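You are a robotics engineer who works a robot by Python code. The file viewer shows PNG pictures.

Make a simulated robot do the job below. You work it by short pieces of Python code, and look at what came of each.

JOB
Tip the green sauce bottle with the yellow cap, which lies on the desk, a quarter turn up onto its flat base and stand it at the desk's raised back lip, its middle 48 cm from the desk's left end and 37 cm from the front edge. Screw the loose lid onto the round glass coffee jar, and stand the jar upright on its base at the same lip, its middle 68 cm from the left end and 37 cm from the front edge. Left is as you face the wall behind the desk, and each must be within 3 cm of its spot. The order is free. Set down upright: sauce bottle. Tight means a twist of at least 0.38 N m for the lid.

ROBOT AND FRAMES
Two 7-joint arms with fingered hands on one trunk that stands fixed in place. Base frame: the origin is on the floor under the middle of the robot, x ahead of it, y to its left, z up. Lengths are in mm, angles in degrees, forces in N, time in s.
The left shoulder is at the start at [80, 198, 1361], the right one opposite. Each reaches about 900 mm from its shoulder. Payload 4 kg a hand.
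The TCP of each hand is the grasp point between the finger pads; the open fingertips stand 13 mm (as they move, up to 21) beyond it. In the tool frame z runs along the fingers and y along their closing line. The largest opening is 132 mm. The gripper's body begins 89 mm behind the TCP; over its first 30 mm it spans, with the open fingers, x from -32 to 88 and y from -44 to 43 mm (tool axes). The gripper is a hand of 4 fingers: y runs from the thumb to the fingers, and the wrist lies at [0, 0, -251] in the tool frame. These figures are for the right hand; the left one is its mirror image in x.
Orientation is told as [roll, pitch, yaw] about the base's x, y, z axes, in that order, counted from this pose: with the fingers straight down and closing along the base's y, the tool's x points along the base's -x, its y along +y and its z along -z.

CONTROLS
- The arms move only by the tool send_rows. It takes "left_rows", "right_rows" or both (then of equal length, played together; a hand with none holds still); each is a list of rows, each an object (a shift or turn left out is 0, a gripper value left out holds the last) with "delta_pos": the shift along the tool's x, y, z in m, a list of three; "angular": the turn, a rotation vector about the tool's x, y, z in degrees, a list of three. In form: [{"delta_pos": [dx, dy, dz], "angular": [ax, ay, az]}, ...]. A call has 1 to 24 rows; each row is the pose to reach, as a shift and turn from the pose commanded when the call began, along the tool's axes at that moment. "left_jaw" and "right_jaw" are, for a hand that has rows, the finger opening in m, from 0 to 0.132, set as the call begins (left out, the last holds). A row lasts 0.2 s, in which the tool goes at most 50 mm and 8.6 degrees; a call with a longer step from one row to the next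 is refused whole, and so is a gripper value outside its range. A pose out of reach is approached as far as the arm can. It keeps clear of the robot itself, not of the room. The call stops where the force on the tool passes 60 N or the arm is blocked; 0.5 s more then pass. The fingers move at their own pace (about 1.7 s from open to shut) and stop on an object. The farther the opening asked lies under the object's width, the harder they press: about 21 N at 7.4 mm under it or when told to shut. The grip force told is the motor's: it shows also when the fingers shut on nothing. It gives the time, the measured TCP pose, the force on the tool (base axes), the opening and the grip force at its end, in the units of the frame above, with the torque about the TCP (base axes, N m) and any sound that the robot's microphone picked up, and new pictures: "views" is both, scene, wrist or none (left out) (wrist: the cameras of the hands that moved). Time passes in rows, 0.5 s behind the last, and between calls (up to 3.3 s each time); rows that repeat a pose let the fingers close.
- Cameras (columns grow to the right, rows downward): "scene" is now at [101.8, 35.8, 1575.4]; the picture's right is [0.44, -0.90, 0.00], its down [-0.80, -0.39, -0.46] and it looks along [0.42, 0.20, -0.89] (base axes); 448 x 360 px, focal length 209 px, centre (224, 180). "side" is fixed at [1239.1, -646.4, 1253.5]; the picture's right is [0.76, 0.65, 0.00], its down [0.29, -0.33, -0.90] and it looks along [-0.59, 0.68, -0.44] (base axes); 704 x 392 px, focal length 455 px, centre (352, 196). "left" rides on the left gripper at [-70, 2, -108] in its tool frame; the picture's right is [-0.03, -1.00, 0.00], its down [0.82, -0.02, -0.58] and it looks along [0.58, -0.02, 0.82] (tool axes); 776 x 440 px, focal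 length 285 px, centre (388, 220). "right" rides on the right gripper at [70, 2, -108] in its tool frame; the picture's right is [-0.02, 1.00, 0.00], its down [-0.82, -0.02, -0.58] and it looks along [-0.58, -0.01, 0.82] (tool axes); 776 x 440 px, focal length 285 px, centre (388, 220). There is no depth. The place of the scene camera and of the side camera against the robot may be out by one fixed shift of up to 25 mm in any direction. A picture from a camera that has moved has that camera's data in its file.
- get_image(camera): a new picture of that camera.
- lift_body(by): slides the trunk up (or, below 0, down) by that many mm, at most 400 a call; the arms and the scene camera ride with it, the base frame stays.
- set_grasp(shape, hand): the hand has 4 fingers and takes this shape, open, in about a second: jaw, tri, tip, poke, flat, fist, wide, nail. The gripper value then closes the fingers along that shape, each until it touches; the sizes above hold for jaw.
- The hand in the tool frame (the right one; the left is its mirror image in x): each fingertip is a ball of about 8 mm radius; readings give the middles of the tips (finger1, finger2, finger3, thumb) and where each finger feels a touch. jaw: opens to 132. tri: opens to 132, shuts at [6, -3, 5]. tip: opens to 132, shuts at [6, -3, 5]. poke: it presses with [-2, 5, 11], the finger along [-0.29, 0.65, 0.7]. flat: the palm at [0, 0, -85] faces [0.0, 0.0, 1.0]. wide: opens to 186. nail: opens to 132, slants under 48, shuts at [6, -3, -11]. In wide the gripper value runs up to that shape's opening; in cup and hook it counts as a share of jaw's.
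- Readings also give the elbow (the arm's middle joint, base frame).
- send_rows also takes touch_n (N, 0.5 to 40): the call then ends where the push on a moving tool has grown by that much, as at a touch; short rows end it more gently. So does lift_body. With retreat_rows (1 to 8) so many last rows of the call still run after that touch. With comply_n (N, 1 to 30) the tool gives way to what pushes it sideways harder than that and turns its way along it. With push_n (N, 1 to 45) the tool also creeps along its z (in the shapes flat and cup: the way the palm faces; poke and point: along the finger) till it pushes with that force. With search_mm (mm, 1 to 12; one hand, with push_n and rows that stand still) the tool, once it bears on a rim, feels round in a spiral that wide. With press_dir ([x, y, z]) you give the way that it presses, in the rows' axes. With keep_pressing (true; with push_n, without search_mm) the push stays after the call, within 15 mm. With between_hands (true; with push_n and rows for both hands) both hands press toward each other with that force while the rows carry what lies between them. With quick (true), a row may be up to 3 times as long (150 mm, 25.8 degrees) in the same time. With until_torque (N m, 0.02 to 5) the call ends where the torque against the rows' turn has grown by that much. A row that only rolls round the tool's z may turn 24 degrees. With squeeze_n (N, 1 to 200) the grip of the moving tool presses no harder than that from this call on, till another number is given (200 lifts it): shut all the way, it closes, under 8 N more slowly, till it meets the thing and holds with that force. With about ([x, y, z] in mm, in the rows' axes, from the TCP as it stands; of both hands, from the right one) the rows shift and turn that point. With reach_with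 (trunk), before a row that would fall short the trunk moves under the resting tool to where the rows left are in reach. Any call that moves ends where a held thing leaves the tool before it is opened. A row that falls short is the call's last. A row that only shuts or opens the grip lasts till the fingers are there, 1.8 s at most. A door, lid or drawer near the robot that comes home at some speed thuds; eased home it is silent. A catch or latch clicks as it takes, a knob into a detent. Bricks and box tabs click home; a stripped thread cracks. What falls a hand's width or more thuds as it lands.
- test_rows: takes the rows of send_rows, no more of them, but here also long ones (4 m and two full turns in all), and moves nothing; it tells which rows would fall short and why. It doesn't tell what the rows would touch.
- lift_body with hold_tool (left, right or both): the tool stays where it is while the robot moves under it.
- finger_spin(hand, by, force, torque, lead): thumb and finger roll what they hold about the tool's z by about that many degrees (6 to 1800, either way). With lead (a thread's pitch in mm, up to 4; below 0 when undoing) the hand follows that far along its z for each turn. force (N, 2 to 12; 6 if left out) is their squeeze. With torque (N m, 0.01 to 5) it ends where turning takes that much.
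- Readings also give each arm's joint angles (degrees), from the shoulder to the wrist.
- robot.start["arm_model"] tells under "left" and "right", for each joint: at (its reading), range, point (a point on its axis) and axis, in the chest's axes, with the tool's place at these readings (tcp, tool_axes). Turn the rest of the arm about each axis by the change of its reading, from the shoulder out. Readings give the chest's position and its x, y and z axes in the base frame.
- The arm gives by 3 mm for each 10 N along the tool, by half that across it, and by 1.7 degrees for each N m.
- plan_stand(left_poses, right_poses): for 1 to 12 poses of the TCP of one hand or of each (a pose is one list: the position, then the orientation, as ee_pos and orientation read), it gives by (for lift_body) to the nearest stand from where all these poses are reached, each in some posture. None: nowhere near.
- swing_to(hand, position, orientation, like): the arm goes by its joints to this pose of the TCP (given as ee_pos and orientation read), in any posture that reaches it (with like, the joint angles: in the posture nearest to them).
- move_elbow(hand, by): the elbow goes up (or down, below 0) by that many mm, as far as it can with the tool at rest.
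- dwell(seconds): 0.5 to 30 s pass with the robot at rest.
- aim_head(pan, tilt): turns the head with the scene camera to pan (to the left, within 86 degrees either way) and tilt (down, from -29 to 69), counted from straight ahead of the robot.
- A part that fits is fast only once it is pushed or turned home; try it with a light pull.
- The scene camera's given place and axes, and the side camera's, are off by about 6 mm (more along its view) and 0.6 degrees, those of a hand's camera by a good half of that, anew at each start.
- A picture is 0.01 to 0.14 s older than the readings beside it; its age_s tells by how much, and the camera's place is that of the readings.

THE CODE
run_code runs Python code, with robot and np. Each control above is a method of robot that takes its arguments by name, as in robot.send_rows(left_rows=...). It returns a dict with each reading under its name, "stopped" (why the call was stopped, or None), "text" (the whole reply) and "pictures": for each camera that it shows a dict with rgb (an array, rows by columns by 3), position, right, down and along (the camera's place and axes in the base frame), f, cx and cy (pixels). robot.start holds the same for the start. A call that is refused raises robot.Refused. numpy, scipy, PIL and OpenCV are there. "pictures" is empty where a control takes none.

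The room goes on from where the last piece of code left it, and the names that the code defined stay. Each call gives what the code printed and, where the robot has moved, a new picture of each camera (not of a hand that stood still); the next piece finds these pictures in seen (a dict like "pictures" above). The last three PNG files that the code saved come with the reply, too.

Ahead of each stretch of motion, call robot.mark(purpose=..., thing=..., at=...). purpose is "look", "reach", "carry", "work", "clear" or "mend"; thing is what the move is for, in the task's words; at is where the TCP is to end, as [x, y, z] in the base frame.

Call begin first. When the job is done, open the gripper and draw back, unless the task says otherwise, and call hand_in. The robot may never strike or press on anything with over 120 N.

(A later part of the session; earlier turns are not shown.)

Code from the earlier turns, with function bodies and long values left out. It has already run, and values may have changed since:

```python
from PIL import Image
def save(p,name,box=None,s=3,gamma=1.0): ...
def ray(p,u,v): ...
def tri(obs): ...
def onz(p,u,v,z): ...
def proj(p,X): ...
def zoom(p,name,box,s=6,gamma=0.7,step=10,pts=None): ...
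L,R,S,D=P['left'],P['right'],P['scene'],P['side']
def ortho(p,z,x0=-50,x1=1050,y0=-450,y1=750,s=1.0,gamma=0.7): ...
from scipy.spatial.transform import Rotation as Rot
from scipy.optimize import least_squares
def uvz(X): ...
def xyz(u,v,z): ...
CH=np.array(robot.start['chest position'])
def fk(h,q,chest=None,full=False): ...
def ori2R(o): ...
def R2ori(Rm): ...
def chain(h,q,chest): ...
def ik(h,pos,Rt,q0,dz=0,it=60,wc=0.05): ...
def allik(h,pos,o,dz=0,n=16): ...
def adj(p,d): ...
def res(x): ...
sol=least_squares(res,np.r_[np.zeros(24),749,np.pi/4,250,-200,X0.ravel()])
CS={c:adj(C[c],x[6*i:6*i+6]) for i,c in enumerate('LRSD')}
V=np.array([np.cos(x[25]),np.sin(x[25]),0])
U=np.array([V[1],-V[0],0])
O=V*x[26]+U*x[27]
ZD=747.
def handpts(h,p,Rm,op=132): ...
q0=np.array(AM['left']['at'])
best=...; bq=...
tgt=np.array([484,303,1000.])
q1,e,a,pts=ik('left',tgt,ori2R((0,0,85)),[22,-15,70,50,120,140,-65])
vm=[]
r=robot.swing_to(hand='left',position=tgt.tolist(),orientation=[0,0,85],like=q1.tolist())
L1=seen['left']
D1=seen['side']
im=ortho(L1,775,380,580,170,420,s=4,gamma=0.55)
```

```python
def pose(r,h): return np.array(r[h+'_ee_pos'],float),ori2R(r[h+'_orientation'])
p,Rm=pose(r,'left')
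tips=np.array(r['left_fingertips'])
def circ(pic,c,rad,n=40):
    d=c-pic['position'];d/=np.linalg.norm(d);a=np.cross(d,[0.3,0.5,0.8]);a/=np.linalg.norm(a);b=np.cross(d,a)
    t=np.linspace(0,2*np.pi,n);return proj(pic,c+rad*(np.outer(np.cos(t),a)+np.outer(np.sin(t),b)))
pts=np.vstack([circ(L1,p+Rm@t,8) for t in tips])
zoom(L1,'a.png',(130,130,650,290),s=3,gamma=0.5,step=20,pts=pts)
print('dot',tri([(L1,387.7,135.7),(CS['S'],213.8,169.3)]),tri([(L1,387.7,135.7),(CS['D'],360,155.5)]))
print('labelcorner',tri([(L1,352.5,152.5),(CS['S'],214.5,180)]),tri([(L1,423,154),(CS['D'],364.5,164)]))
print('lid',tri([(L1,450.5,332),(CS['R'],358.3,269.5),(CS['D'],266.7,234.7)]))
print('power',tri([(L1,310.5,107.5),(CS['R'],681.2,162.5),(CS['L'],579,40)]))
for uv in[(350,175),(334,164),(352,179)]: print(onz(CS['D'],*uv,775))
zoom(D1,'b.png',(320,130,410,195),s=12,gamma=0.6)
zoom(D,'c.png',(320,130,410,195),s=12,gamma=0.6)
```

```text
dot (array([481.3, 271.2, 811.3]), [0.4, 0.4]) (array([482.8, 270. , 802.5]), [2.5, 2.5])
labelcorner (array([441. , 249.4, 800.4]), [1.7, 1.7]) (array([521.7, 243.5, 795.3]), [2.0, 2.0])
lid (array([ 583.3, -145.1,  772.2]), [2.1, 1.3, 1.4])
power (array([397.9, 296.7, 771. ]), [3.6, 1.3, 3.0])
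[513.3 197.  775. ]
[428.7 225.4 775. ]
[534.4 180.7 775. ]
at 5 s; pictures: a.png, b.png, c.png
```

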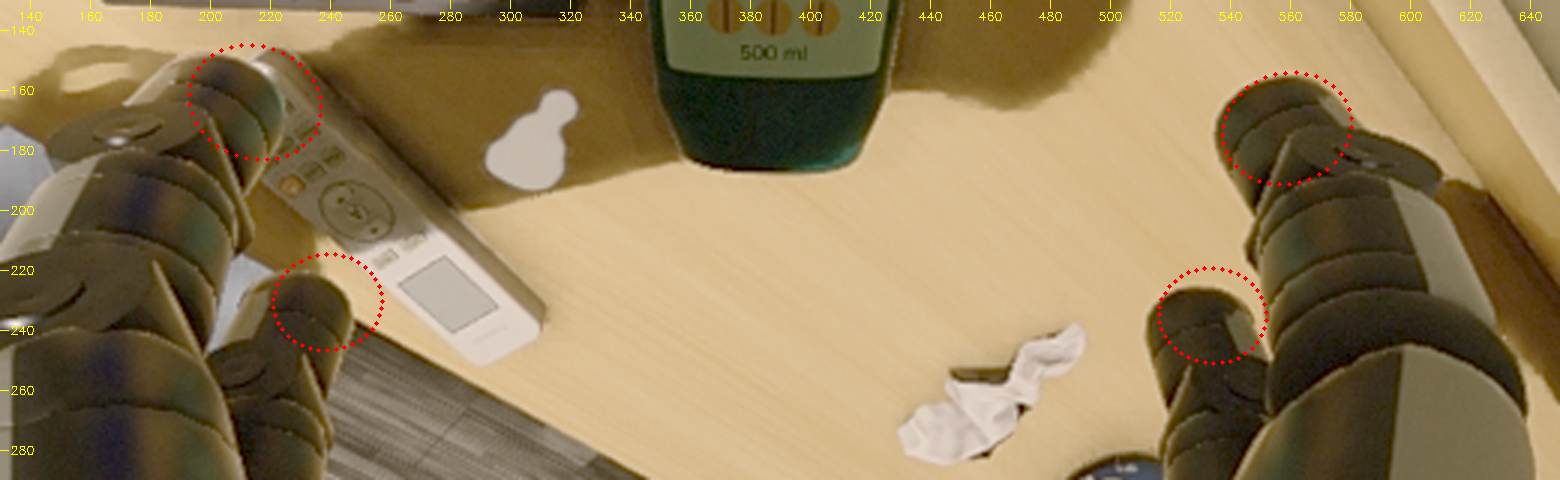

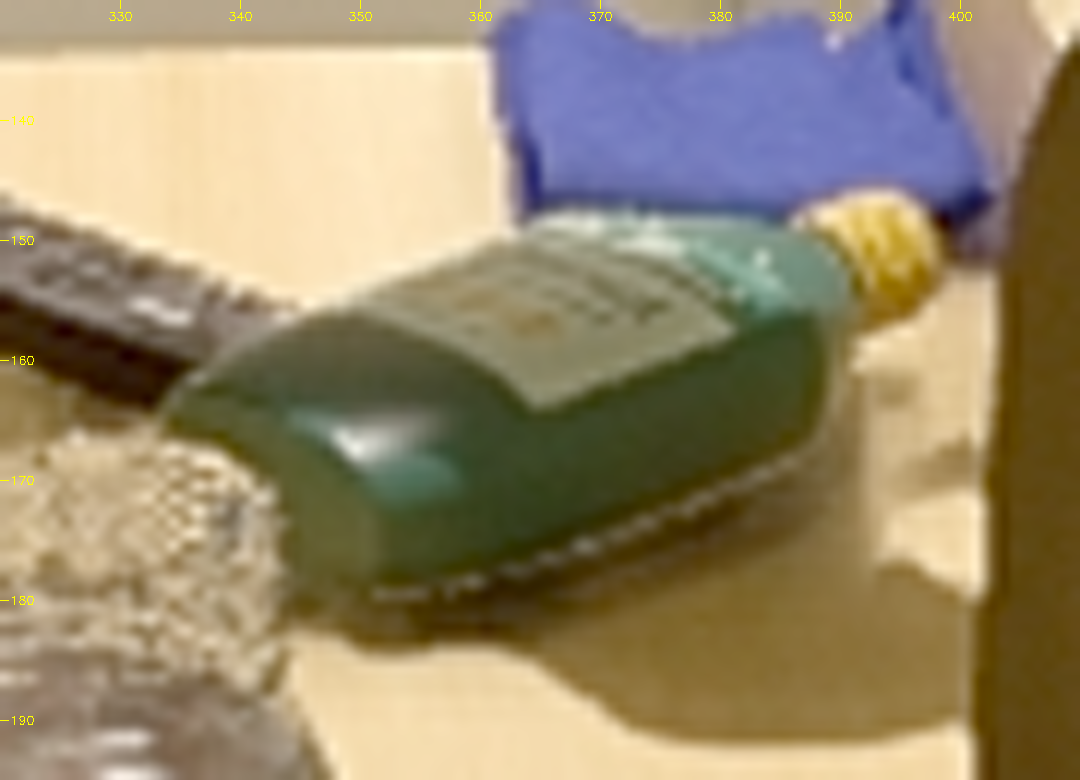

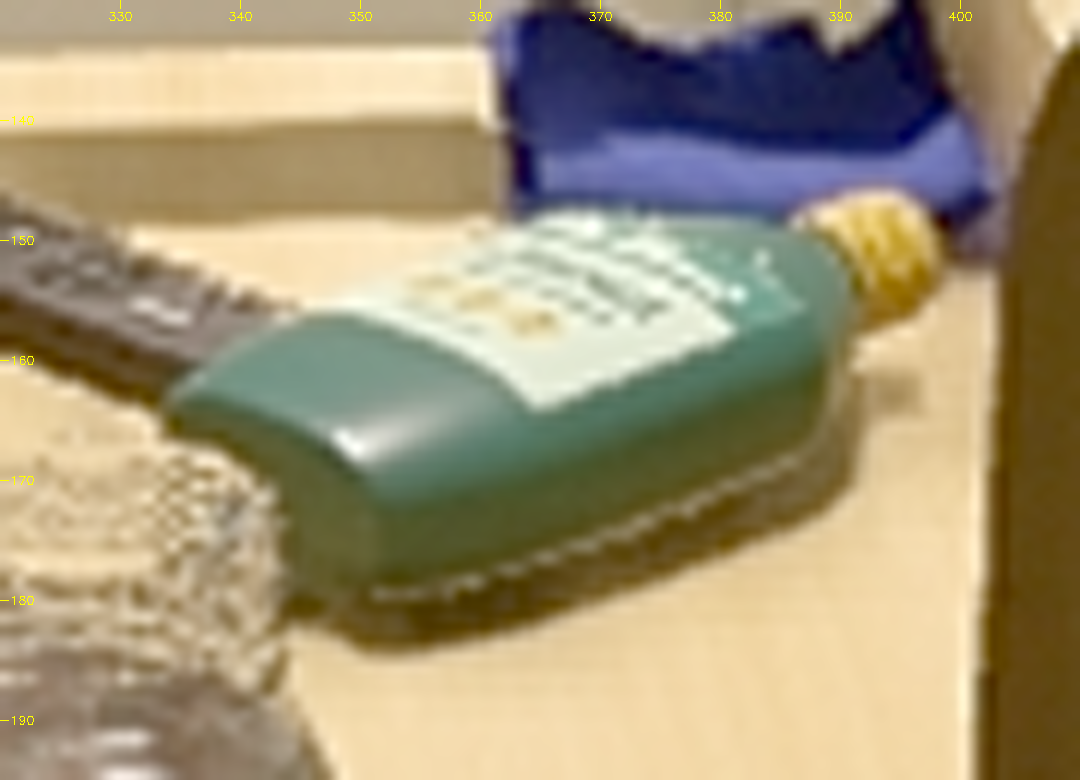

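```python
ST={}
def upd(r):
    global last
    last=r
    for h in('left','right'):
        if h+'_ee_pos' in r: ST[h]=pose(r,h)
    return r
def brief(r,hs=('left','right')):
    print('t',r.get('time_s'),'stopped',r.get('stopped'),'chest',r.get('chest position'))
    for h in hs:
        print(h,r[h+'_ee_pos'],r[h+'_orientation'],'F',r[h+'_ft_force'],'T',r[h+'_wrist_torque'],'open',r[h+'_opening'],'grip',r[h+'_gripper_force'],'q',r[h+'_joint angles'],'elb',r[h+'_elbow'])
    std={'stopped','text','time_s','pictures','trunk travel left (down, up)','chest position','chest axes','head pan, tilt'}|{h+'_'+k for h in('left','right') for k in('ee_pos','orientation','ft_force','wrist_torque','opening','gripper_force','shape','fingertips','joint angles','elbow')}
    for k in r:
        if k not in std: print('  ',k,r[k])
def torows(start,poses):
    p0,R0_=start;rows=[];prev=np.zeros(3)
    for p,Rm in poses:
        rv=Rot.from_matrix(R0_.T@Rm).as_rotvec()
        n=np.linalg.norm(rv)
        if n>1e-6:
            alt=rv*(1-2*np.pi/n)
            if np.linalg.norm(alt-prev)<np.linalg.norm(rv-prev): rv=alt
        prev=rv
        rows.append(dict(delta_pos=(R0_.T@(np.array(p)-p0)/1000).tolist(),angular=np.degrees(rv).tolist()))
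    return rows
def slerp(Ra,Rb,s): return Ra@Rot.from_rotvec(Rot.from_matrix(Ra.T@Rb).as_rotvec()*s).as_matrix()
def line(a,b,n,ease=False):
    out=[]
    for i in range(1,n+1):
        s=i/n
        if ease: s=0.5*s+0.5*(1-np.cos(np.pi*s))/2
        out.append((a[0]+(np.array(b[0])-a[0])*s,slerp(a[1],b[1],s)))
    return out
r=upd(robot.lift_body(by=-150));brief(r)
```

```text
t 7.3 stopped None chest [2.6, 1.3, 1215.0]
left [482.1, 302.5, 849.8] [0.1, 0.2, 85.3] F [0.0, -0.7, 0.3] T [0.02, 0.0, 0.01] open 131.9 grip 0.1 q [14.8, -17.7, 86.5, 42.0, 123.2, 144.1, -76.5] elb [191.1, 228.6, 1028.0]
right [306.2, -87.3, 862.3] [-0.1, 0.1, 0.0] F [-0.8, -0.4, 0.3] T [-0.03, -0.02, -0.01] open 132.1 grip 0.0 q [-26.2, -60.4, 88.5, 90.2, 104.8, 165.0, 41.0] elb [46.7, -212.3, 1001.4]
at 7 s; pictures: scene, right, left, side
```

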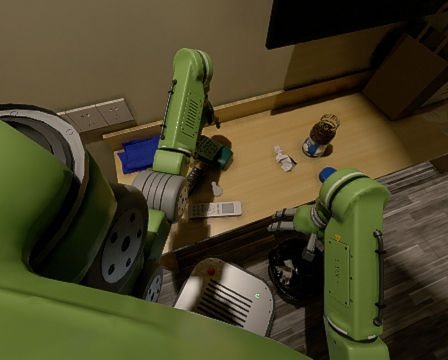

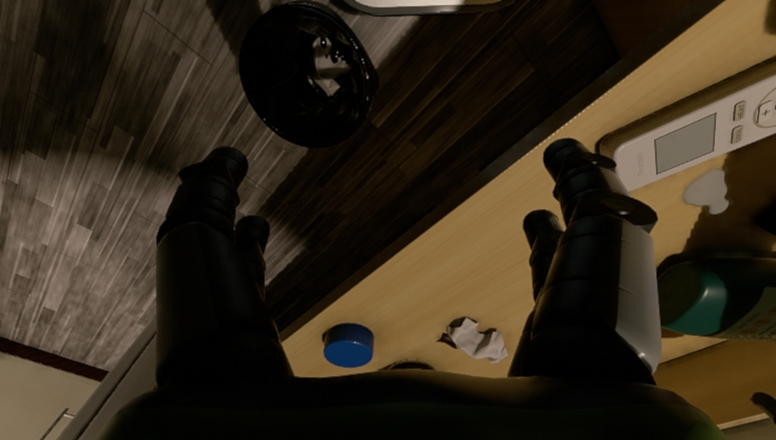

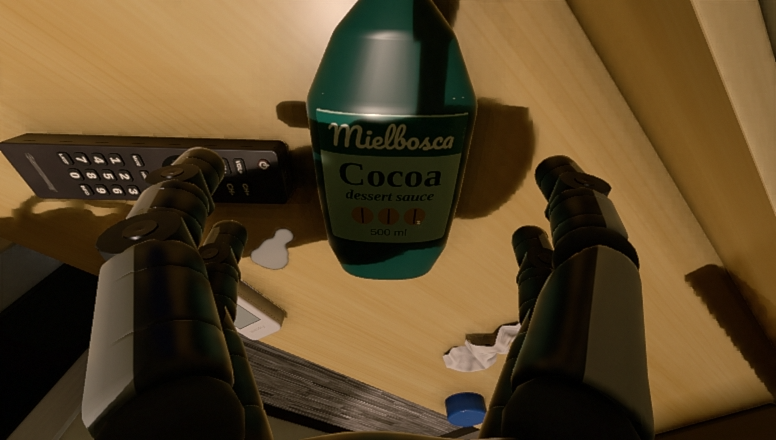

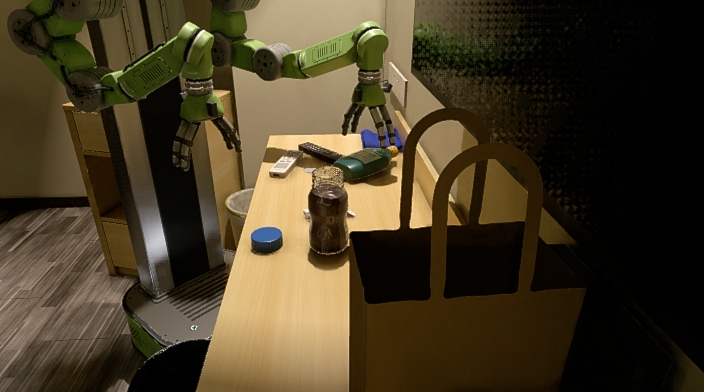

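```python
L2=seen['left'];R2=seen['right'];S2=seen['scene'];D2=seen['side']
Image.fromarray(ortho(L2,776,380,580,170,420,s=4,gamma=0.5)).save('a.png')
print('dot',tri([(L1,387.7,135.7),(L2,389,216)]),'power',tri([(L1,310.5,107.5),(L2,263,163.5)]))
Rg=ori2R((0,0,85.4));pg=np.array([487,295,776.])
Rp=ori2R((0,-90,45));pp=xyz(480,370,0)+[0,0,839]
def bez(ps,s):
    ps=[np.array(p,float) for p in ps]
    while len(ps)>1: ps=[a+(b-a)*s for a,b in zip(ps[:-1],ps[1:])]
    return ps[0]
# bottle corner points in tool frame (left: -x is toward the cap)
BP=np.array([[x,y,z] for x,w,t in[(91,40,22),(63,49,29),(-38,50,29),(-93,15,15),(-133,17,17)] for y in(-w,w) for z in(-t,t)])
def tip_path():
    out=[(pg+[0,0,12],Rg),(pg+[-2,-3,35],Rg)]
    n=21
    for i in range(1,n+1):
        s=i/n;e=0.6*s+0.4*(1-np.cos(np.pi*s))/2
        out.append((bez([out[1][0],[475,270,880],[560,185,900],pp+[-8,-8,22]],e),slerp(Rg,Rp,e)))
    return out
path=tip_path()
q=np.array(last['left_joint angles']);dz=last['chest position'][2]-CH[2]
for p,Rm in path:
    q,e,a,pts=ik('left',p,Rm,q,dz,it=25,wc=0.02)
    b=p+BP@Rm.T
    print(p.round(),R2ori(Rm).round(),q.round(),round(e,1),'bot zmin',b[:,2].min().round(),'vmax',((b-O)@V).max().round(),'wrist',pts[5].round(),'elb',pts[3].round())
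print(robot.test_rows(left_rows=torows(ST['left'],[(pg,Rg)]+path[1:]+[(pp,Rp)]))['text'])
```

```text
dot (array([482.1, 271.3, 811.1]), [1.1, 1.1]) power (array([395.3, 294.4, 771.7]), [0.6, 0.6])
[487. 295. 788.] [ 0.  0. 85.] [ 13. -16.  74.  47. 131. 133. -67.] 0.0 bot zmin 759.0 vmax 415.0 wrist [ 487.  295. 1039.] elb [191. 225. 995.]
[485. 292. 811.] [ 0.  0. 85.] [ 13. -18.  79.  45. 129. 136. -69.] 0.0 bot zmin 782.0 vmax 411.0 wrist [ 485.  292. 1062.] elb [ 190.  224. 1007.]
[484. 290. 817.] [-1. -3. 84.] [ 11. -20.  81.  47. 127. 135. -68.] 0.0 bot zmin 785.0 vmax 411.0 wrist [ 479.  279. 1068.] elb [ 184.  219. 1008.]
[484. 287. 824.] [-2. -6. 83.] [  9. -23.  83.  49. 125. 134. -67.] 0.0 bot zmin 787.0 vmax 410.0 wrist [ 473.  263. 1074.] elb [ 177.  214. 1008.]
[485. 283. 831.] [-3. -9. 82.] [  7. -25.  84.  52. 123. 133. -66.] 0.0 bot zmin 790.0 vmax 410.0 wrist [ 466.  245. 1079.] elb [ 170.  209. 1006.]
[486. 279. 839.] [ -4. -13.  81.] [  4. -27.  84.  55. 120. 131. -65.] 0.0 bot zmin 793.0 vmax 409.0 wrist [ 459.  226. 1083.] elb [ 163.  204. 1004.]
[489. 273. 846.] [ -5. -17.  80.] [  1. -29.  84.  57. 117. 130. -64.] 0.0 bot zmin 795.0 vmax 407.0 wrist [ 453.  205. 1085.] elb [ 157.  199. 1001.]
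[493. 267. 853.] [ -7. -22.  79.] [ -2. -30.  83.  60. 114. 128. -62.] 0.0 bot zmin 795.0 vmax 405.0 wrist [ 447.  183. 1085.] elb [152. 195. 998.]
[499. 261. 860.] [ -8. -26.  78.] [ -6. -30.  82.  62. 110. 125. -60.] 0.0 bot zmin 795.0 vmax 402.0 wrist [ 441.  160. 1083.] elb [149. 191. 994.]
[505. 254. 866.] [ -9. -31.  76.] [-10. -30.  80.  63. 107. 123. -58.] 0.0 bot zmin 794.0 vmax 399.0 wrist [ 436.  137. 1078.] elb [146. 187. 990.]
[513. 247. 871.] [-10. -36.  75.] [-13. -30.  78.  64. 103. 120. -56.] 0.0 bot zmin 793.0 vmax 396.0 wrist [ 433.  116. 1070.] elb [145. 183. 985.]
[522. 240. 875.] [-11. -42.  74.] [-16. -29.  76.  64. 100. 117. -53.] 0.0 bot zmin 792.0 vmax 392.0 wrist [ 430.   96. 1059.] elb [145. 179. 981.]
[532. 234. 878.] [-12. -47.  73.] [-19. -27.  73.  64.  96. 113. -50.] 0.0 bot zmin 791.0 vmax 389.0 wrist [ 428.   78. 1045.] elb [145. 175. 976.]
[543. 228. 880.] [-13. -52.  72.] [-21. -26.  71.  63.  93. 110. -47.] 0.0 bot zmin 789.0 vmax 385.0 wrist [ 427.   63. 1029.] elb [146. 172. 971.]
[553. 224. 881.] [-14. -58.  71.] [-23. -24.  68.  62.  90. 106. -44.] 0.0 bot zmin 787.0 vmax 382.0 wrist [ 427.   51. 1012.] elb [148. 169. 966.]
[564. 222. 880.] [-15. -63.  70.] [-24. -22.  65.  60.  87. 102. -41.] 0.0 bot zmin 785.0 vmax 379.0 wrist [428.  42. 992.] elb [149. 167. 960.]
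[575. 220. 879.] [-16. -67.  69.] [-25. -21.  62.  59.  84.  97. -37.] 0.0 bot zmin 783.0 vmax 377.0 wrist [430.  37. 972.] elb [151. 165. 955.]
[586. 220. 877.] [-17. -72.  68.] [-25. -19.  59.  57.  81.  93. -34.] 0.0 bot zmin 781.0 vmax 375.0 wrist [432.  35. 951.] elb [154. 164. 951.]
[595. 222. 875.] [-18. -76.  68.] [-24. -17.  56.  55.  78.  89. -30.] 0.0 bot zmin 778.0 vmax 374.0 wrist [435.  36. 931.] elb [156. 163. 946.]
[604. 225. 871.] [-19. -80.  67.] [-24. -15.  53.  54.  75.  86. -26.] 0.0 bot zmin 776.0 vmax 374.0 wrist [438.  40. 911.] elb [159. 163. 942.]
[612. 228. 868.] [-19. -84.  66.] [-23. -14.  50.  52.  72.  83. -22.] 0.0 bot zmin 774.0 vmax 378.0 wrist [442.  45. 893.] elb [162. 163. 938.]
[619. 232. 864.] [-20. -87.  66.] [-22. -12.  47.  51.  68.  80. -18.] 0.0 bot zmin 772.0 vmax 383.0 wrist [445.  52. 876.] elb [165. 164. 935.]
solution.py:74: UserWarning: Gimbal lock detected. Setting third angle to zero since it is not possible to uniquely determine all angles.
[626. 237. 861.] [ 45. -90.   0.] [-21. -10.  44.  49.  65.  78. -15.] 0.0 bot zmin 770.0 vmax 388.0 wrist [448.  59. 861.] elb [168. 165. 932.]
every row is in reach
left fingertips at the last pose, as now bent (base frame): [[587.0, 300.0, 857.0], [587.0, 300.0, 821.0], [691.0, 195.0, 821.0], [691.0, 195.0, 857.0]]
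at 7 s; pictures: scene, side, a.png
```

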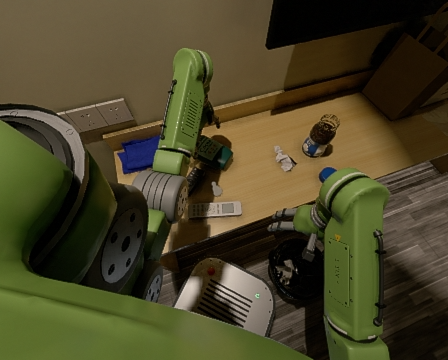

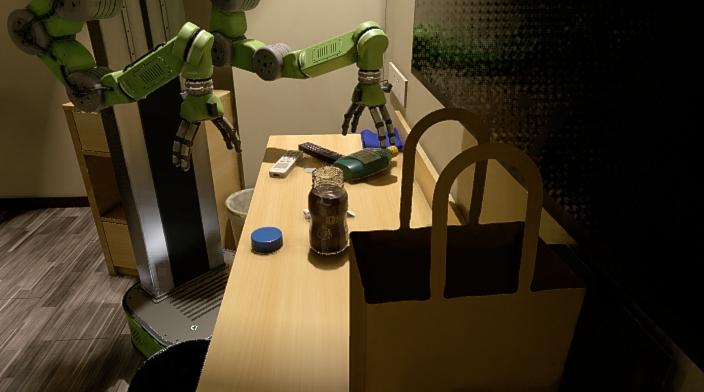

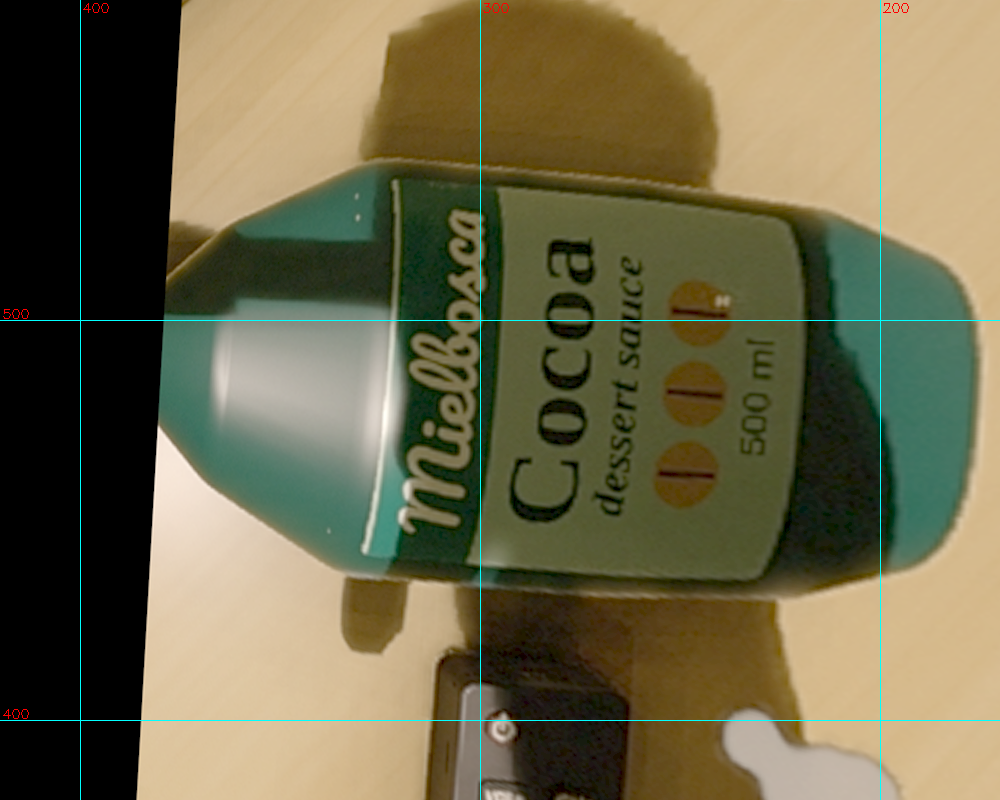

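```python
import warnings;warnings.filterwarnings('ignore')
pg=np.array([488,295,778.])
robot.mark(purpose='reach',thing='green sauce bottle',at=pg.tolist())
ps=[(np.array(p,float),Rg) for p in([485,299,838],[487.5,296,820],[488,295,802],[488,295,787],pg)]
r=upd(robot.send_rows(left_rows=torows(ST['left'],ps),left_jaw=0.116));brief(r,['left'])
if r['stopped'] is None and abs(np.array(r['left_ft_force'])).max()<4:
    r=upd(robot.send_rows(left_rows=[{}],left_jaw=0.0));brief(r,['left']);print(r['left_fingertips'])
```

```text
t 8.7 stopped None chest [2.7, 1.3, 1215.0]
left [492.0, 296.7, 779.9] [0.0, -0.4, 85.3] F [-0.3, 0.2, 0.3] T [0.0, 0.02, -0.01] open 114.5 grip 0.0 q [13.2, -15.0, 71.6, 47.9, 131.6, 131.5, -66.0] elb [192.3, 224.0, 990.7]
   left joints allow a turn about the tool's z of [110.0, -260.0]
t 10.6 stopped None chest [2.8, 1.4, 1215.0]
left [490.6, 295.5, 777.9] [0.0, -0.4, 85.3] F [-0.1, 0.4, 0.4] T [0.01, 0.01, -0.02] open 93.2 grip 20.8 q [13.2, -15.1, 71.5, 48.0, 131.7, 131.4, -66.0] elb [192.3, 224.0, 990.7]
   left_mean force [-0.21, 0.18, -0.03]
   left_touch [[-18.0, 50.2, 4.6], [17.9, 49.9, 3.8], [17.5, -45.1, 3.9], [-18.9, -47.7, 1.4]]
   right_mean force [-0.01, -0.07, 0.02]
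   left joints allow a turn about the tool's z of [110.0, -260.0]
[[-17.8, 54.8, 5.8], [18.4, 54.6, 5.9], [18.5, -50.5, 5.1], [-18.3, -51.1, 6.4]]
at 11 s; pictures: scene, left, side
```

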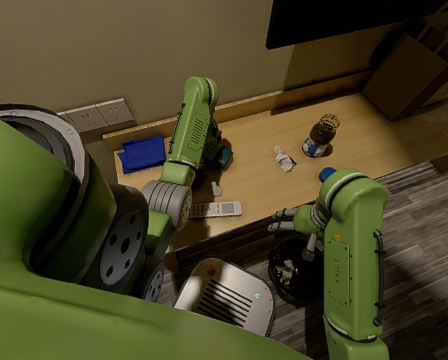

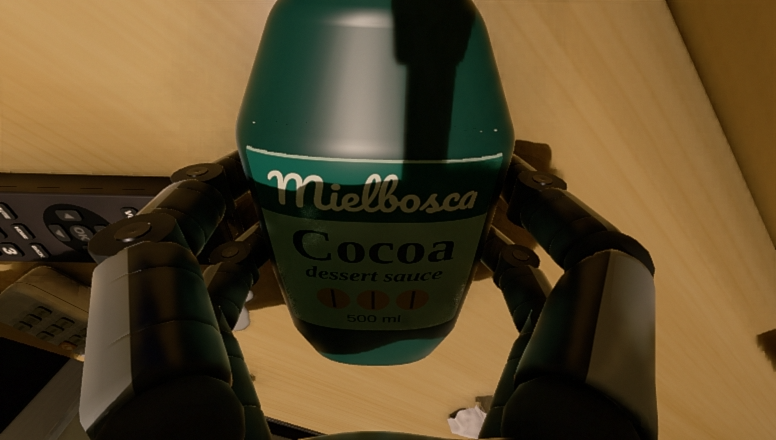

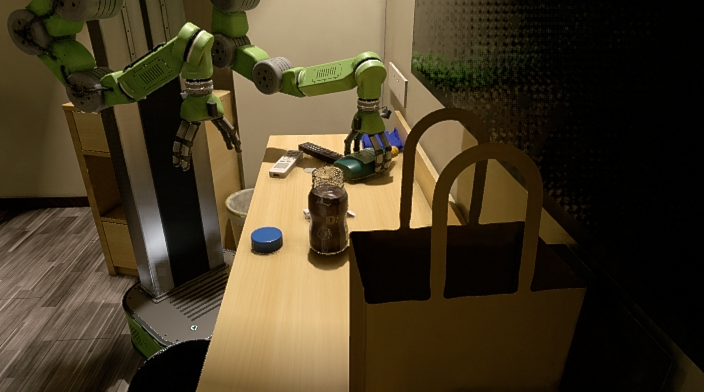

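```python
CMD={'left':(np.array([490,295.5,778.]),ori2R((0,-0.1,85.4)))}
def go(h,poses,**kw):
    r=robot.send_rows(**{h+'_rows':torows(CMD[h],poses)},**kw);upd(r)
    CMD[h]=poses[-1] if r['stopped'] is None else ST[h]
    brief(r,[h]);return r
Lg=seen['left']
pg=CMD['left'][0].copy()
robot.mark(purpose='carry',thing='green sauce bottle',at=[633.5,244.5,839])
r=go('left',[(pg+[0,0,7],Rg),(pg+[-1,-1,20],Rg),(pg+[-3,-3,35],Rg)])
print(r['left_fingertips'])
```

```text
t 11.7 stopped None chest [3.0, 1.5, 1214.9]
left [487.3, 294.1, 813.7] [-0.1, -0.5, 85.2] F [0.0, -0.7, -5.0] T [0.08, -0.02, -0.03] open 88.1 grip 20.9 q [13.0, -17.5, 78.7, 47.1, 126.9, 138.1, -70.5] elb [191.2, 222.8, 1006.3]
   left_touch [[-17.7, 49.4, 2.3], [17.7, 49.5, 3.8], [18.4, -44.3, 5.3], [-17.7, -45.1, -4.2]]
   left joints allow a turn about the tool's z of [110.0, -260.0]
[[-18.1, 53.1, 6.9], [17.7, 53.3, 6.0], [17.1, -49.4, 5.3], [-17.3, -47.8, 4.6]]
at 12 s; pictures: scene, left, side
```

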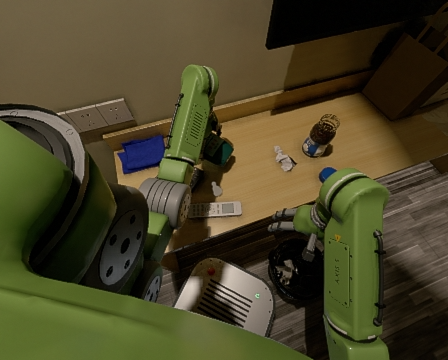

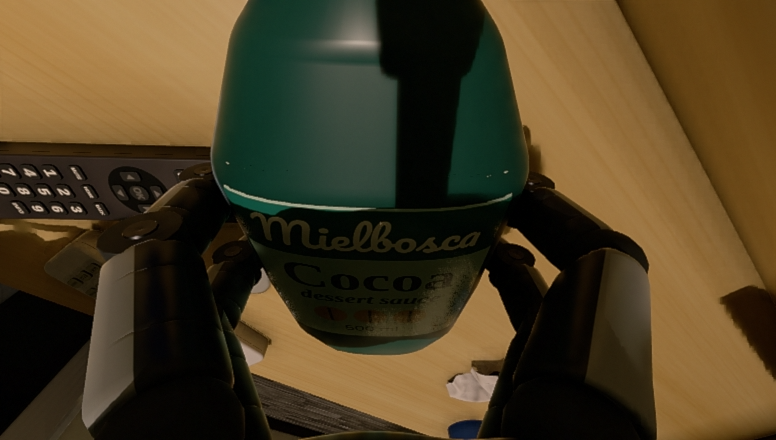

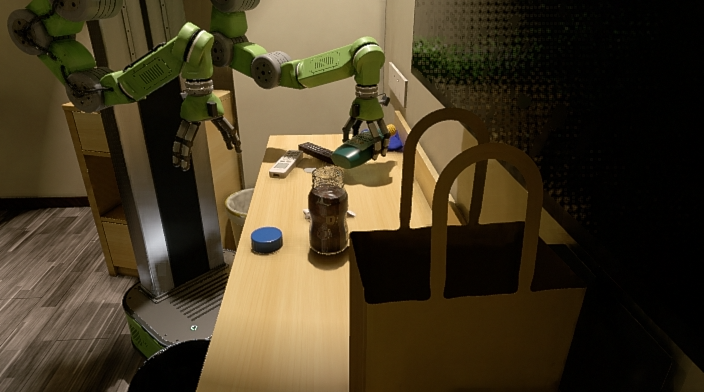

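```python
L3=seen['left'];D3=seen['side'];S3=seen['scene']
g=robot.get_image(camera='left');print(g['text'][:900])
L3b=g['pictures']['left']
print(np.abs(L3b['rgb'].astype(float)-L3['rgb'])[100:360,230:520].mean())
zoom(L3b,'a.png',(190,130,560,370),s=4,gamma=0.45,step=20)
zoom(L2,'b.png',(290,80,490,290),s=5,gamma=0.45)
zoom(D3,'c.png',(315,100,415,190),s=11,gamma=0.55)
```

```text
taken
1.0841467727674625
at 12 s; pictures: a.png, b.png, c.png
```

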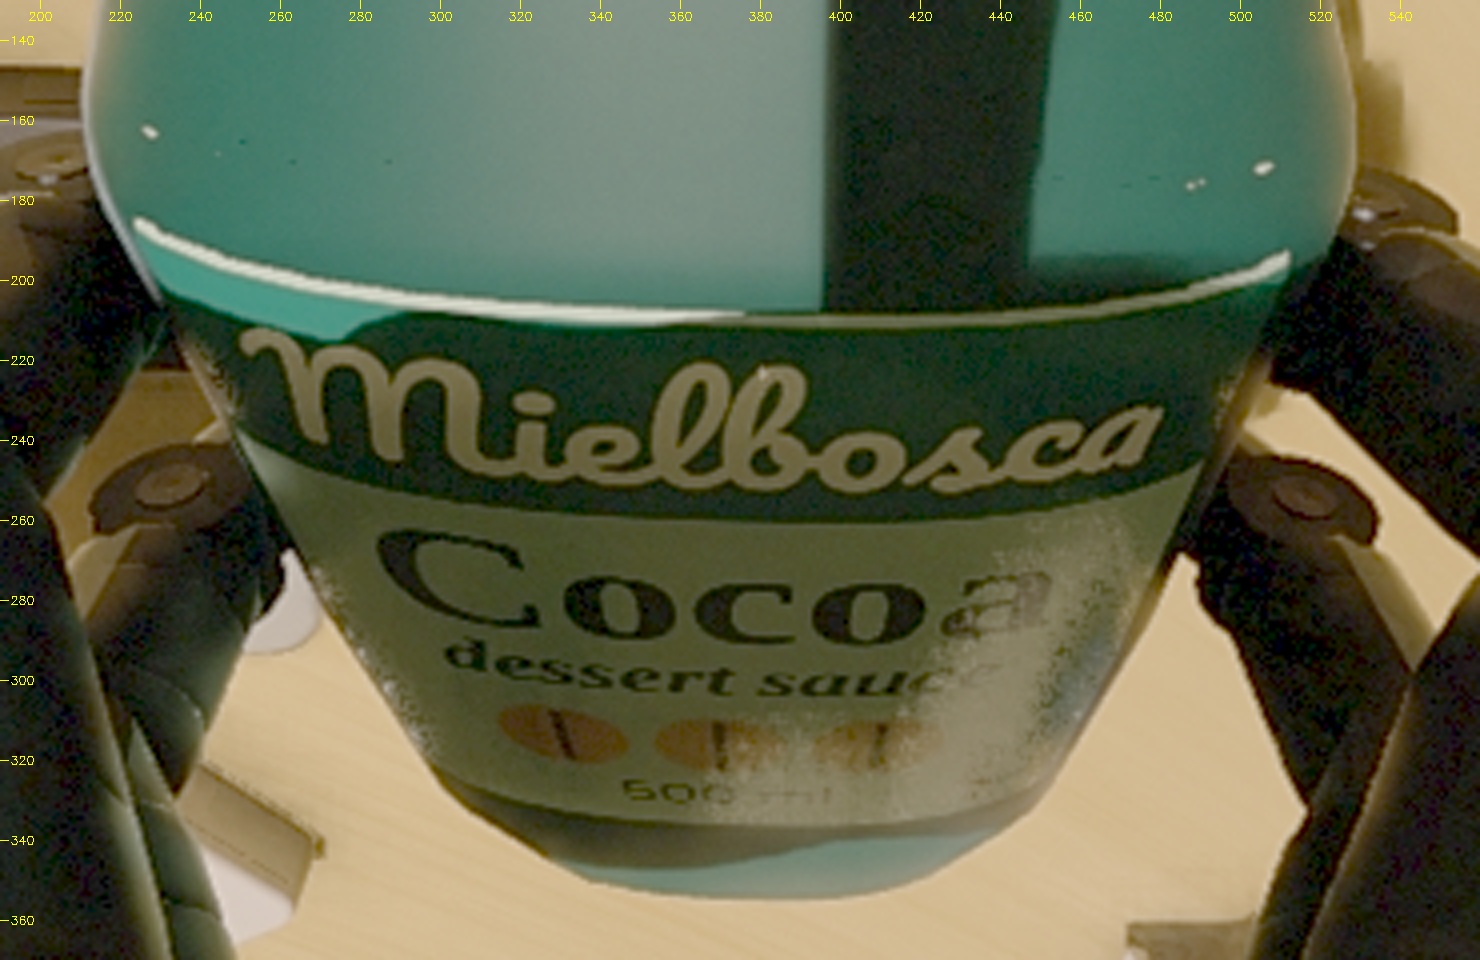

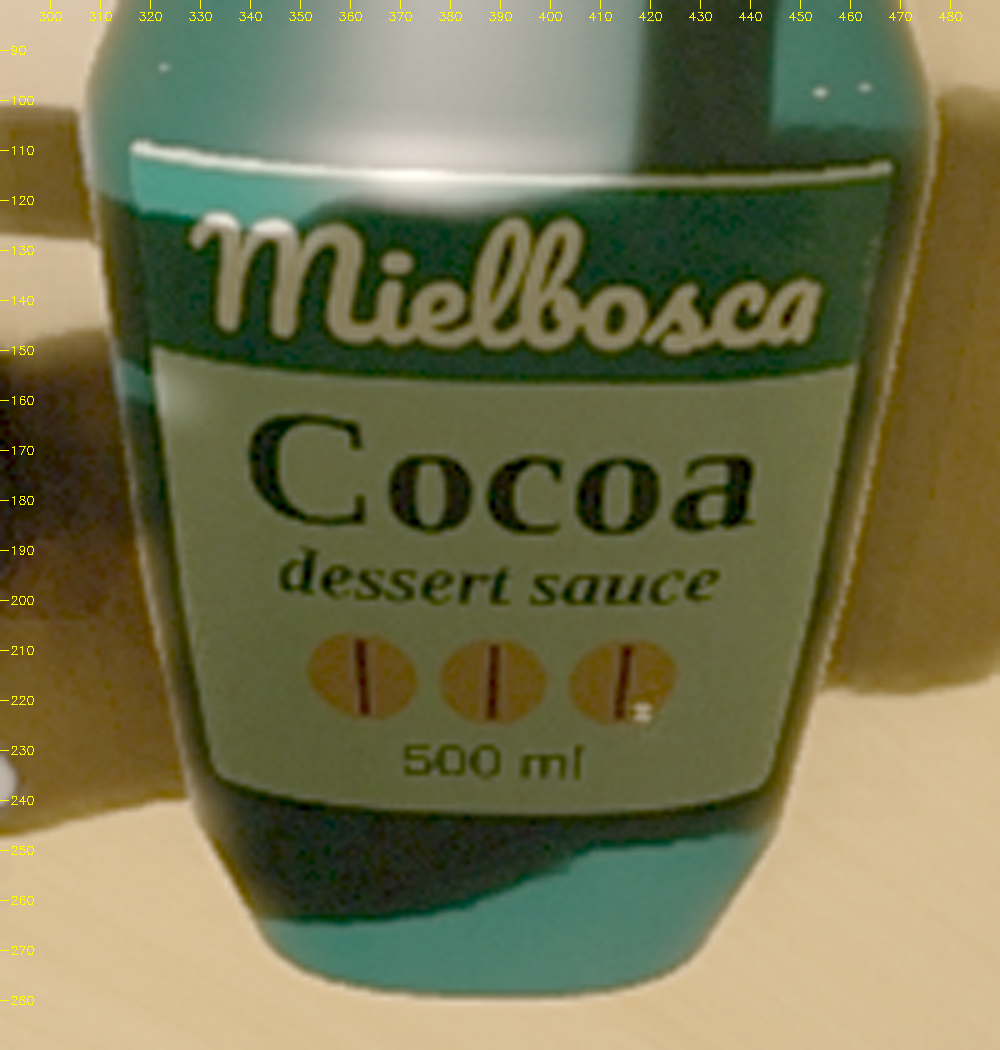

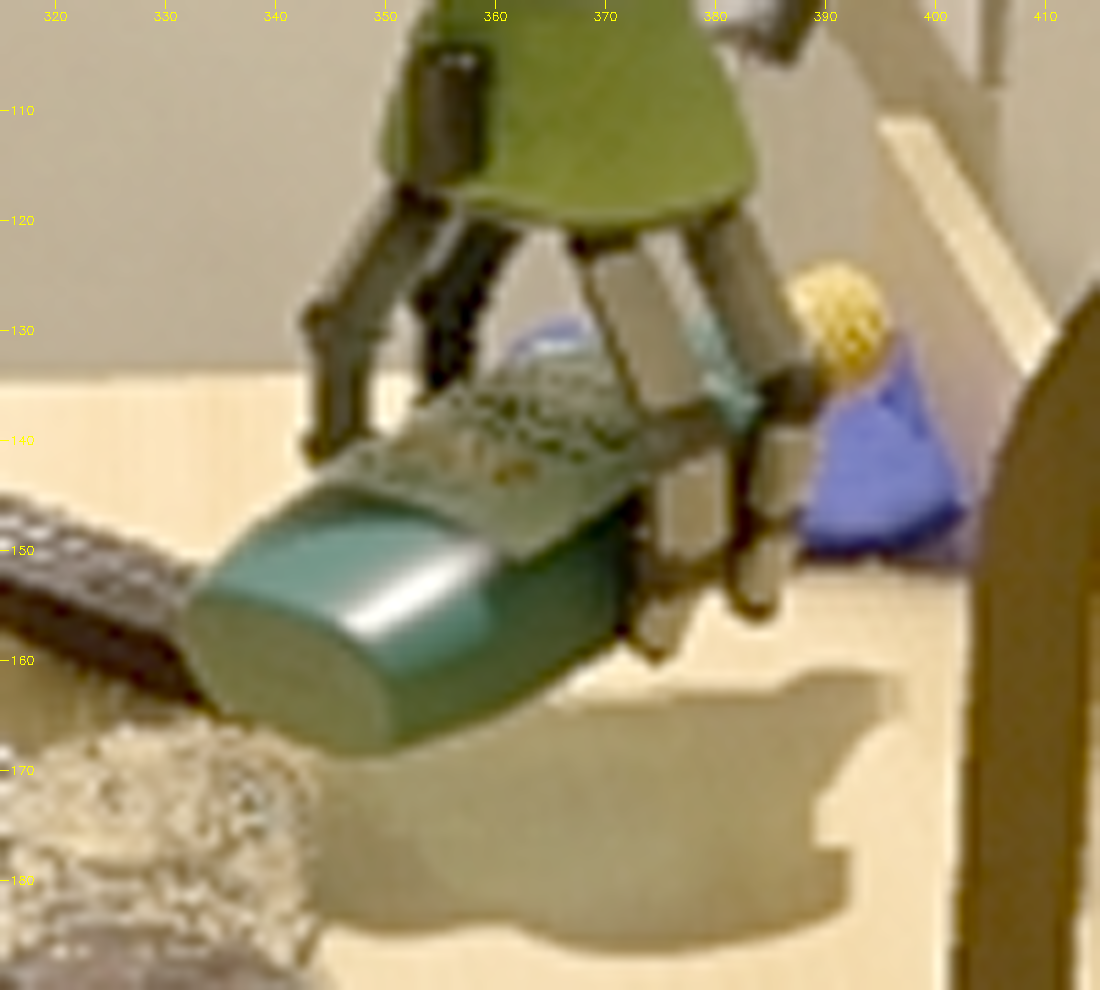

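```python
FB=dict(wl=[(347.7,66.3),(316.5,109.3),(223.7,185.7)],wr=[(431.7,69),(468,113),(512,194.5)],
 o1=[(380.7,109.3),(375.7,178.7),(345,282)],o2=[(402,109.8),(413.3,179),(407.5,283.7)],
 d1=[(372,135.5),(362.5,215.3),(331,313.3)],d2=[(387.7,135.7),(388.5,216.5),(370,316)],d3=[(403.3,136),(414.5,216.3),(409.5,316)],
 ob=[(401.5,87),(412,143),(405,245)],lb=[(387.5,156.2),(387.5,243),(371,336.5)],gb=[(389.5,94.3),(390,156.2),(370,260)],wm=[(390,69),(391.5,116),(368,209)])
XB=[]
for k,f in FB.items():
    x,e=tri([(L1,*f[0]),(L2,*f[1])]);XB.append(x);print(k,x,e)
XB=np.array(XB)
def fitpose(X,pic,uv,c0):
    def f(x): return (proj(pic,(X-c0)@Rot.from_rotvec(x[3:]).as_matrix().T+c0+x[:3])-uv).ravel()
    s=least_squares(f,np.r_[0,0,40,0.1,0,0]);return s.x,np.sqrt(np.mean(s.fun**2))
c0=np.array([485,292,779.])
x,e=fitpose(XB,L3b,np.array([f[2] for f in FB.values()]),c0);print(x[:3],np.degrees(x[3:]),e)
print('cap side view',tri([(CS['D'],391,129.5),(CS['D'],391,129.5)]) if 0 else '')
Rb=Rot.from_rotvec(x[3:]).as_matrix()
cap0=np.array([494.4,413.6,780.3]);base0=np.array([480,204,779.])
for n,X in[('cap',cap0),('base',base0)]:
    X1=Rb@(X-c0)+c0+x[:3];print(n,proj(CS['D'],X),proj(CS['D'],X1),X1)
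```

```text
wl [447.5 336.3 801.9] [1.3, 1.3]
wr [525.  332.3 814.2] [0.2, 0.2]
o1 [476.4 299.  813.3] [0.8, 0.8]
o2 [497.5 297.7 814. ] [0.8, 0.8]
d1 [465.3 271.6 809.2] [1.0, 1.0]
d2 [482.  271.7 812.2] [0.9, 0.9]
d3 [498.3 270.4 811.6] [0.8, 0.8]
ob [497.3 318.4 813.2] [0.5, 0.5]
lb [480.1 247.6 809. ] [0.7, 0.7]
gb [485.5 313.1 816.1] [0.4, 0.4]
wm [487.3 335.4 822.5] [0.5, 0.5]
[-5.3 -3.3 41.9] [7.5 3.6 0.2] 3.115784954143905
cap side view 
cap [392.8 150.5] [391.4 132.2] [489.3 409.2 837.4]
base [342.5 169.6] [340.4 158.8] [474.7 201.5 809.7]
at 12 s; pictures: none, as the robot has not moved
```

```python
keys=list(FB)
UV=np.array([FB[k] for k in keys])
X_init=XB.copy()
def bmodel(x):
    # bottle frame: w (across), a (along, to the cap), t (up); top surface a superellipse
    f=x.reshape(-1,2);w=f[:,0];a=f[:,1]
    return w,a
def res(x):
    cx,yaw,roll,T,n=x[:5];mv=x[5:11];dc=x[11:14];d1=x[14:17];f=x[17:].reshape(-1,2)
    t=T*(1-np.clip(abs(f[:,0])/49.5,0,.99)**n)**(1/n)
    Rb0=Rot.from_euler('z',yaw).as_matrix()@Rot.from_euler('y',roll).as_matrix()
    c=np.array([cx,292,ZD+T+0.5])
    X=np.c_[f[:,0],f[:,1],t]@Rb0.T+c
    X3=(X-c)@Rot.from_rotvec(mv[3:]).as_matrix().T+c+mv[:3]
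    r=[(proj(L1,X-dc-d1)-UV[:,0]).ravel()/0.4,(proj(L2,X-dc)-UV[:,1]).ravel()/0.5,(proj(L3b,X3-dc)-UV[:,2]).ravel()/0.8,
       (dc-[3,2,-1.5])/1.5,d1/1.0,[(n-2.7)/0.7,roll/0.02,(f[0,0]+f[1,0])/0.5,(f[0,1]-f[1,1])/0.3,(f[4,0]+f[6,0])/0.5,f[5,0]/0.5]]
    return np.concatenate(r)
f0=np.c_[XB[:,0]-484,XB[:,1]-292]
s=least_squares(res,np.r_[487,-0.08,0,30,2.7,0,0,40,0.15,0,0,3,2,-1.5,0,0,0,f0.ravel()]);x=s.x
print(s.cost,'cx',x[0],'yaw',np.degrees(x[1]),'roll',np.degrees(x[2]),'T',x[3],'n',x[4],'move',x[5:8],np.degrees(x[8:11]),'dc',x[11:14],x[14:17])
Rb0=Rot.from_euler('z',x[1]).as_matrix()@Rot.from_euler('y',x[2]).as_matrix();cB=np.array([x[0],292,ZD+x[3]+.5])
f=x[17:].reshape(-1,2);FEAT=np.c_[f,x[3]*(1-(abs(f[:,0])/49.5)**x[4])**(1/x[4])];print(FEAT)
Rb3=Rot.from_rotvec(x[8:11]).as_matrix()@Rb0;cB3=cB+x[5:8];DC=x[11:14]
p3,R3=ST['left']
RbT=R3.T@Rb3;cbT=R3.T@(cB3-p3);print('bottle in tool: centre',cbT);print(np.round(RbT,3).tolist())
for n,X in[('cap',[0,121,0]),('base',[0,-88,0])]:
    print(n,proj(CS['D'],Rb0@X+cB),proj(CS['D'],Rb3@X+cB3))
```

```text
16.224668127759283 cx 487.7518688670804 yaw -4.708321420317447 roll -0.5072403806088959 T 28.924578515681606 n 2.821240670769282 move [-3.7 -1.5 46. ] [11.8 -1.  -0.5] dc [ 3.   2.  -1.5] [ 1.5 -1.7 -0. ]
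[[-40.5  41.7  21.5]
 [ 40.7  41.8  21.3]
 [ -8.4   4.9  28.9]
 [ 13.8   5.   28.6]
 [-16.9 -22.1  28.4]
 [ -0.1 -22.   28.9]
 [ 16.7 -21.8  28.4]
 [ 11.4  26.8  28.8]
 [ -0.  -44.7  28.9]
 [  0.2  19.2  28.9]
 [  0.1  41.5  28.9]]
bottle in tool: centre [ 3.8  2.9 -8.7]
[[0.008, -0.981, 0.196], [-1.0, -0.007, 0.009], [-0.007, -0.196, -0.981]]
cap [393.4 152.1] [392.9 129.5]
base [342.7 170.5] [341.6 160.5]
at 12 s; pictures: none, as the robot has not moved
```

```python
Rbf=np.c_[U,[0,0,1],-V];Rp=Rbf@RbT.T
cf=xyz(480,370,0)+[0,0,ZD+88];pp=cf-Rp@cbT;print(pp,R2ori(Rp))
BPb=np.array([[w*a,y,t*b] for y,w,t in[(-88,40,22),(-60,49,29),(41,50,29),(96,15,15),(136,17,17)] for a in(-1,1) for b in(-1,1)])
BP=BPb@RbT.T+cbT
st=CMD['left'];n=20;path=[]
for i in range(1,n+1):
    s=i/n;e=0.5*s+0.5*(1-np.cos(np.pi*s))/2
    path.append((bez([st[0],[480,270,885],[590,205,900],pp+[0,0,18]],e),slerp(st[1],Rp,e)))
q=np.array(last['left_joint angles'])
for p,Rm in path[1::3]:
    q,e,a,pts=ik('left',p,Rm,q,dz,it=25,wc=0.02);b=p+BP@Rm.T
    print(p.round(),q.round(),round(e,1),'zmin',b[:,2].min().round(),'vmax',((b-O)@V).max().round(),'wrist',pts[5].round())
t=robot.test_rows(left_rows=torows(st,path))['text'];print(t)
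if t.startswith('every'):
    robot.mark(purpose='carry',thing='green sauce bottle',at=pp.round(1).tolist())
    r=go('left',path);print(r['left_fingertips'])
```

```text
[642.1 249.2 837. ] [ -1.9 -78.7  47.4]
[487. 288. 826.] [ 10. -21.  81.  49. 125. 136. -69.] 0.0 zmin 787.0 vmax 409.0 wrist [ 477.  268. 1076.]
[495. 275. 849.] [  3. -26.  84.  55. 118. 131. -66.] 0.0 zmin 794.0 vmax 403.0 wrist [ 463.  215. 1091.]
[519. 257. 870.] [ -7. -26.  81.  59. 110. 124. -61.] 0.0 zmin 797.0 vmax 397.0 wrist [ 454.  151. 1088.]
[555. 241. 880.] [-15. -23.  75.  58. 102. 112. -54.] 0.0 zmin 794.0 vmax 391.0 wrist [ 455.   95. 1058.]
[594. 234. 878.] [-19. -18.  66.  56.  95.  97. -45.] 0.0 zmin 785.0 vmax 387.0 wrist [ 460.   65. 1006.]
[625. 239. 867.] [-19. -13.  57.  52.  88.  84. -35.] 0.0 zmin 774.0 vmax 387.0 wrist [466.  62. 949.]
[642. 249. 855.] [-18. -10.  50.  50.  81.  75. -26.] 0.0 zmin 765.0 vmax 399.0 wrist [469.  74. 904.]
every row is in reach
left fingertips at the last pose, as now bent (base frame): [[611.0, 292.0, 872.0], [605.0, 288.0, 836.0], [678.0, 216.0, 837.0], [682.0, 221.0, 872.0]]
t 16.3 stopped None chest [3.0, -0.4, 1215.1]
left [640.4, 248.7, 853.8] [-1.8, -78.6, 46.9] F [-0.6, -0.6, -4.7] T [0.05, -0.04, -0.02] open 87.6 grip 20.8 q [-17.8, -11.3, 50.1, 51.0, 81.6, 74.8, -26.1] elb [175.3, 166.1, 941.0]
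   left_touch [[-18.2, 48.4, 2.0], [17.4, 48.6, 3.9], [18.0, -43.8, 4.5], [-18.3, -44.7, -4.6]]
   left joints allow a turn about the tool's z of [160.0, -210.0]
[[-18.1, 53.1, 6.9], [18.4, 53.6, 5.1], [18.5, -48.0, 6.2], [-17.3, -47.8, 4.6]]
at 16 s; pictures: scene, left, side
```

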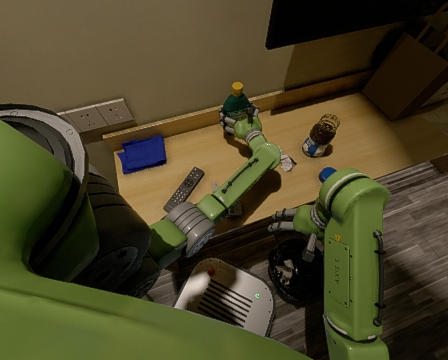

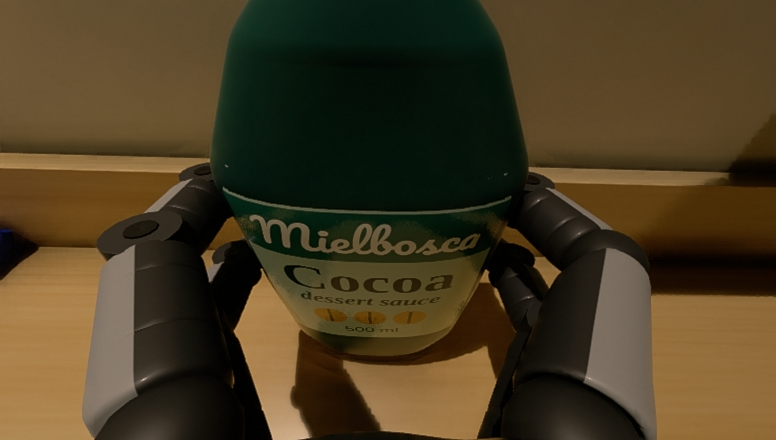

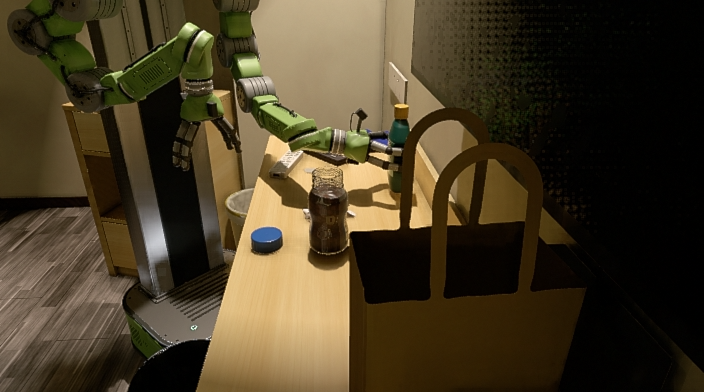

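```python
L4=seen['left'];D4=seen['side'];S4=seen['scene']
p4,R4=ST['left'];Rb4=R4@RbT;c4=p4+R4@cbT
print(c4,uvz(c4),np.round(Rb4,3).tolist())
def ringB(y,w,t,n=24,ex=2.8):
    a=np.linspace(0,2*np.pi,n,endpoint=False)
    return np.c_[w*np.sign(np.cos(a))*abs(np.cos(a))**(2/ex),np.full(n,y),t*np.sign(np.sin(a))*abs(np.sin(a))**(2/ex)]
BM=np.vstack([ringB(-88,38,22),ringB(136,17,17,12,2),ringB(108,17,17,12,2)])
zoom(adj(D4,sol.x[18:24]),'a.png',(350,90,440,205),s=9,gamma=0.55,pts=proj(CS['D'],BM@Rb4.T+c4))
S4c=adj(S4,sol.x[12:18])
zoom(S4,'b.png',(195,70,285,160),s=10,gamma=0.55,pts=proj(S4c,BM@Rb4.T+c4))
zoom(L4,'c.png',(190,130,560,380),s=3,gamma=0.5,step=20,pts=proj(L4,FEAT@Rb4.T+c4-R4@(R3.T@DC)))
```

```text
[631.8 244.2 851.8] [479.  368.5 851.8] [[0.703, 0.001, -0.711], [-0.711, 0.001, -0.703], [-0.0, 1.0, 0.002]]
at 16 s; pictures: a.png, b.png, c.png
```

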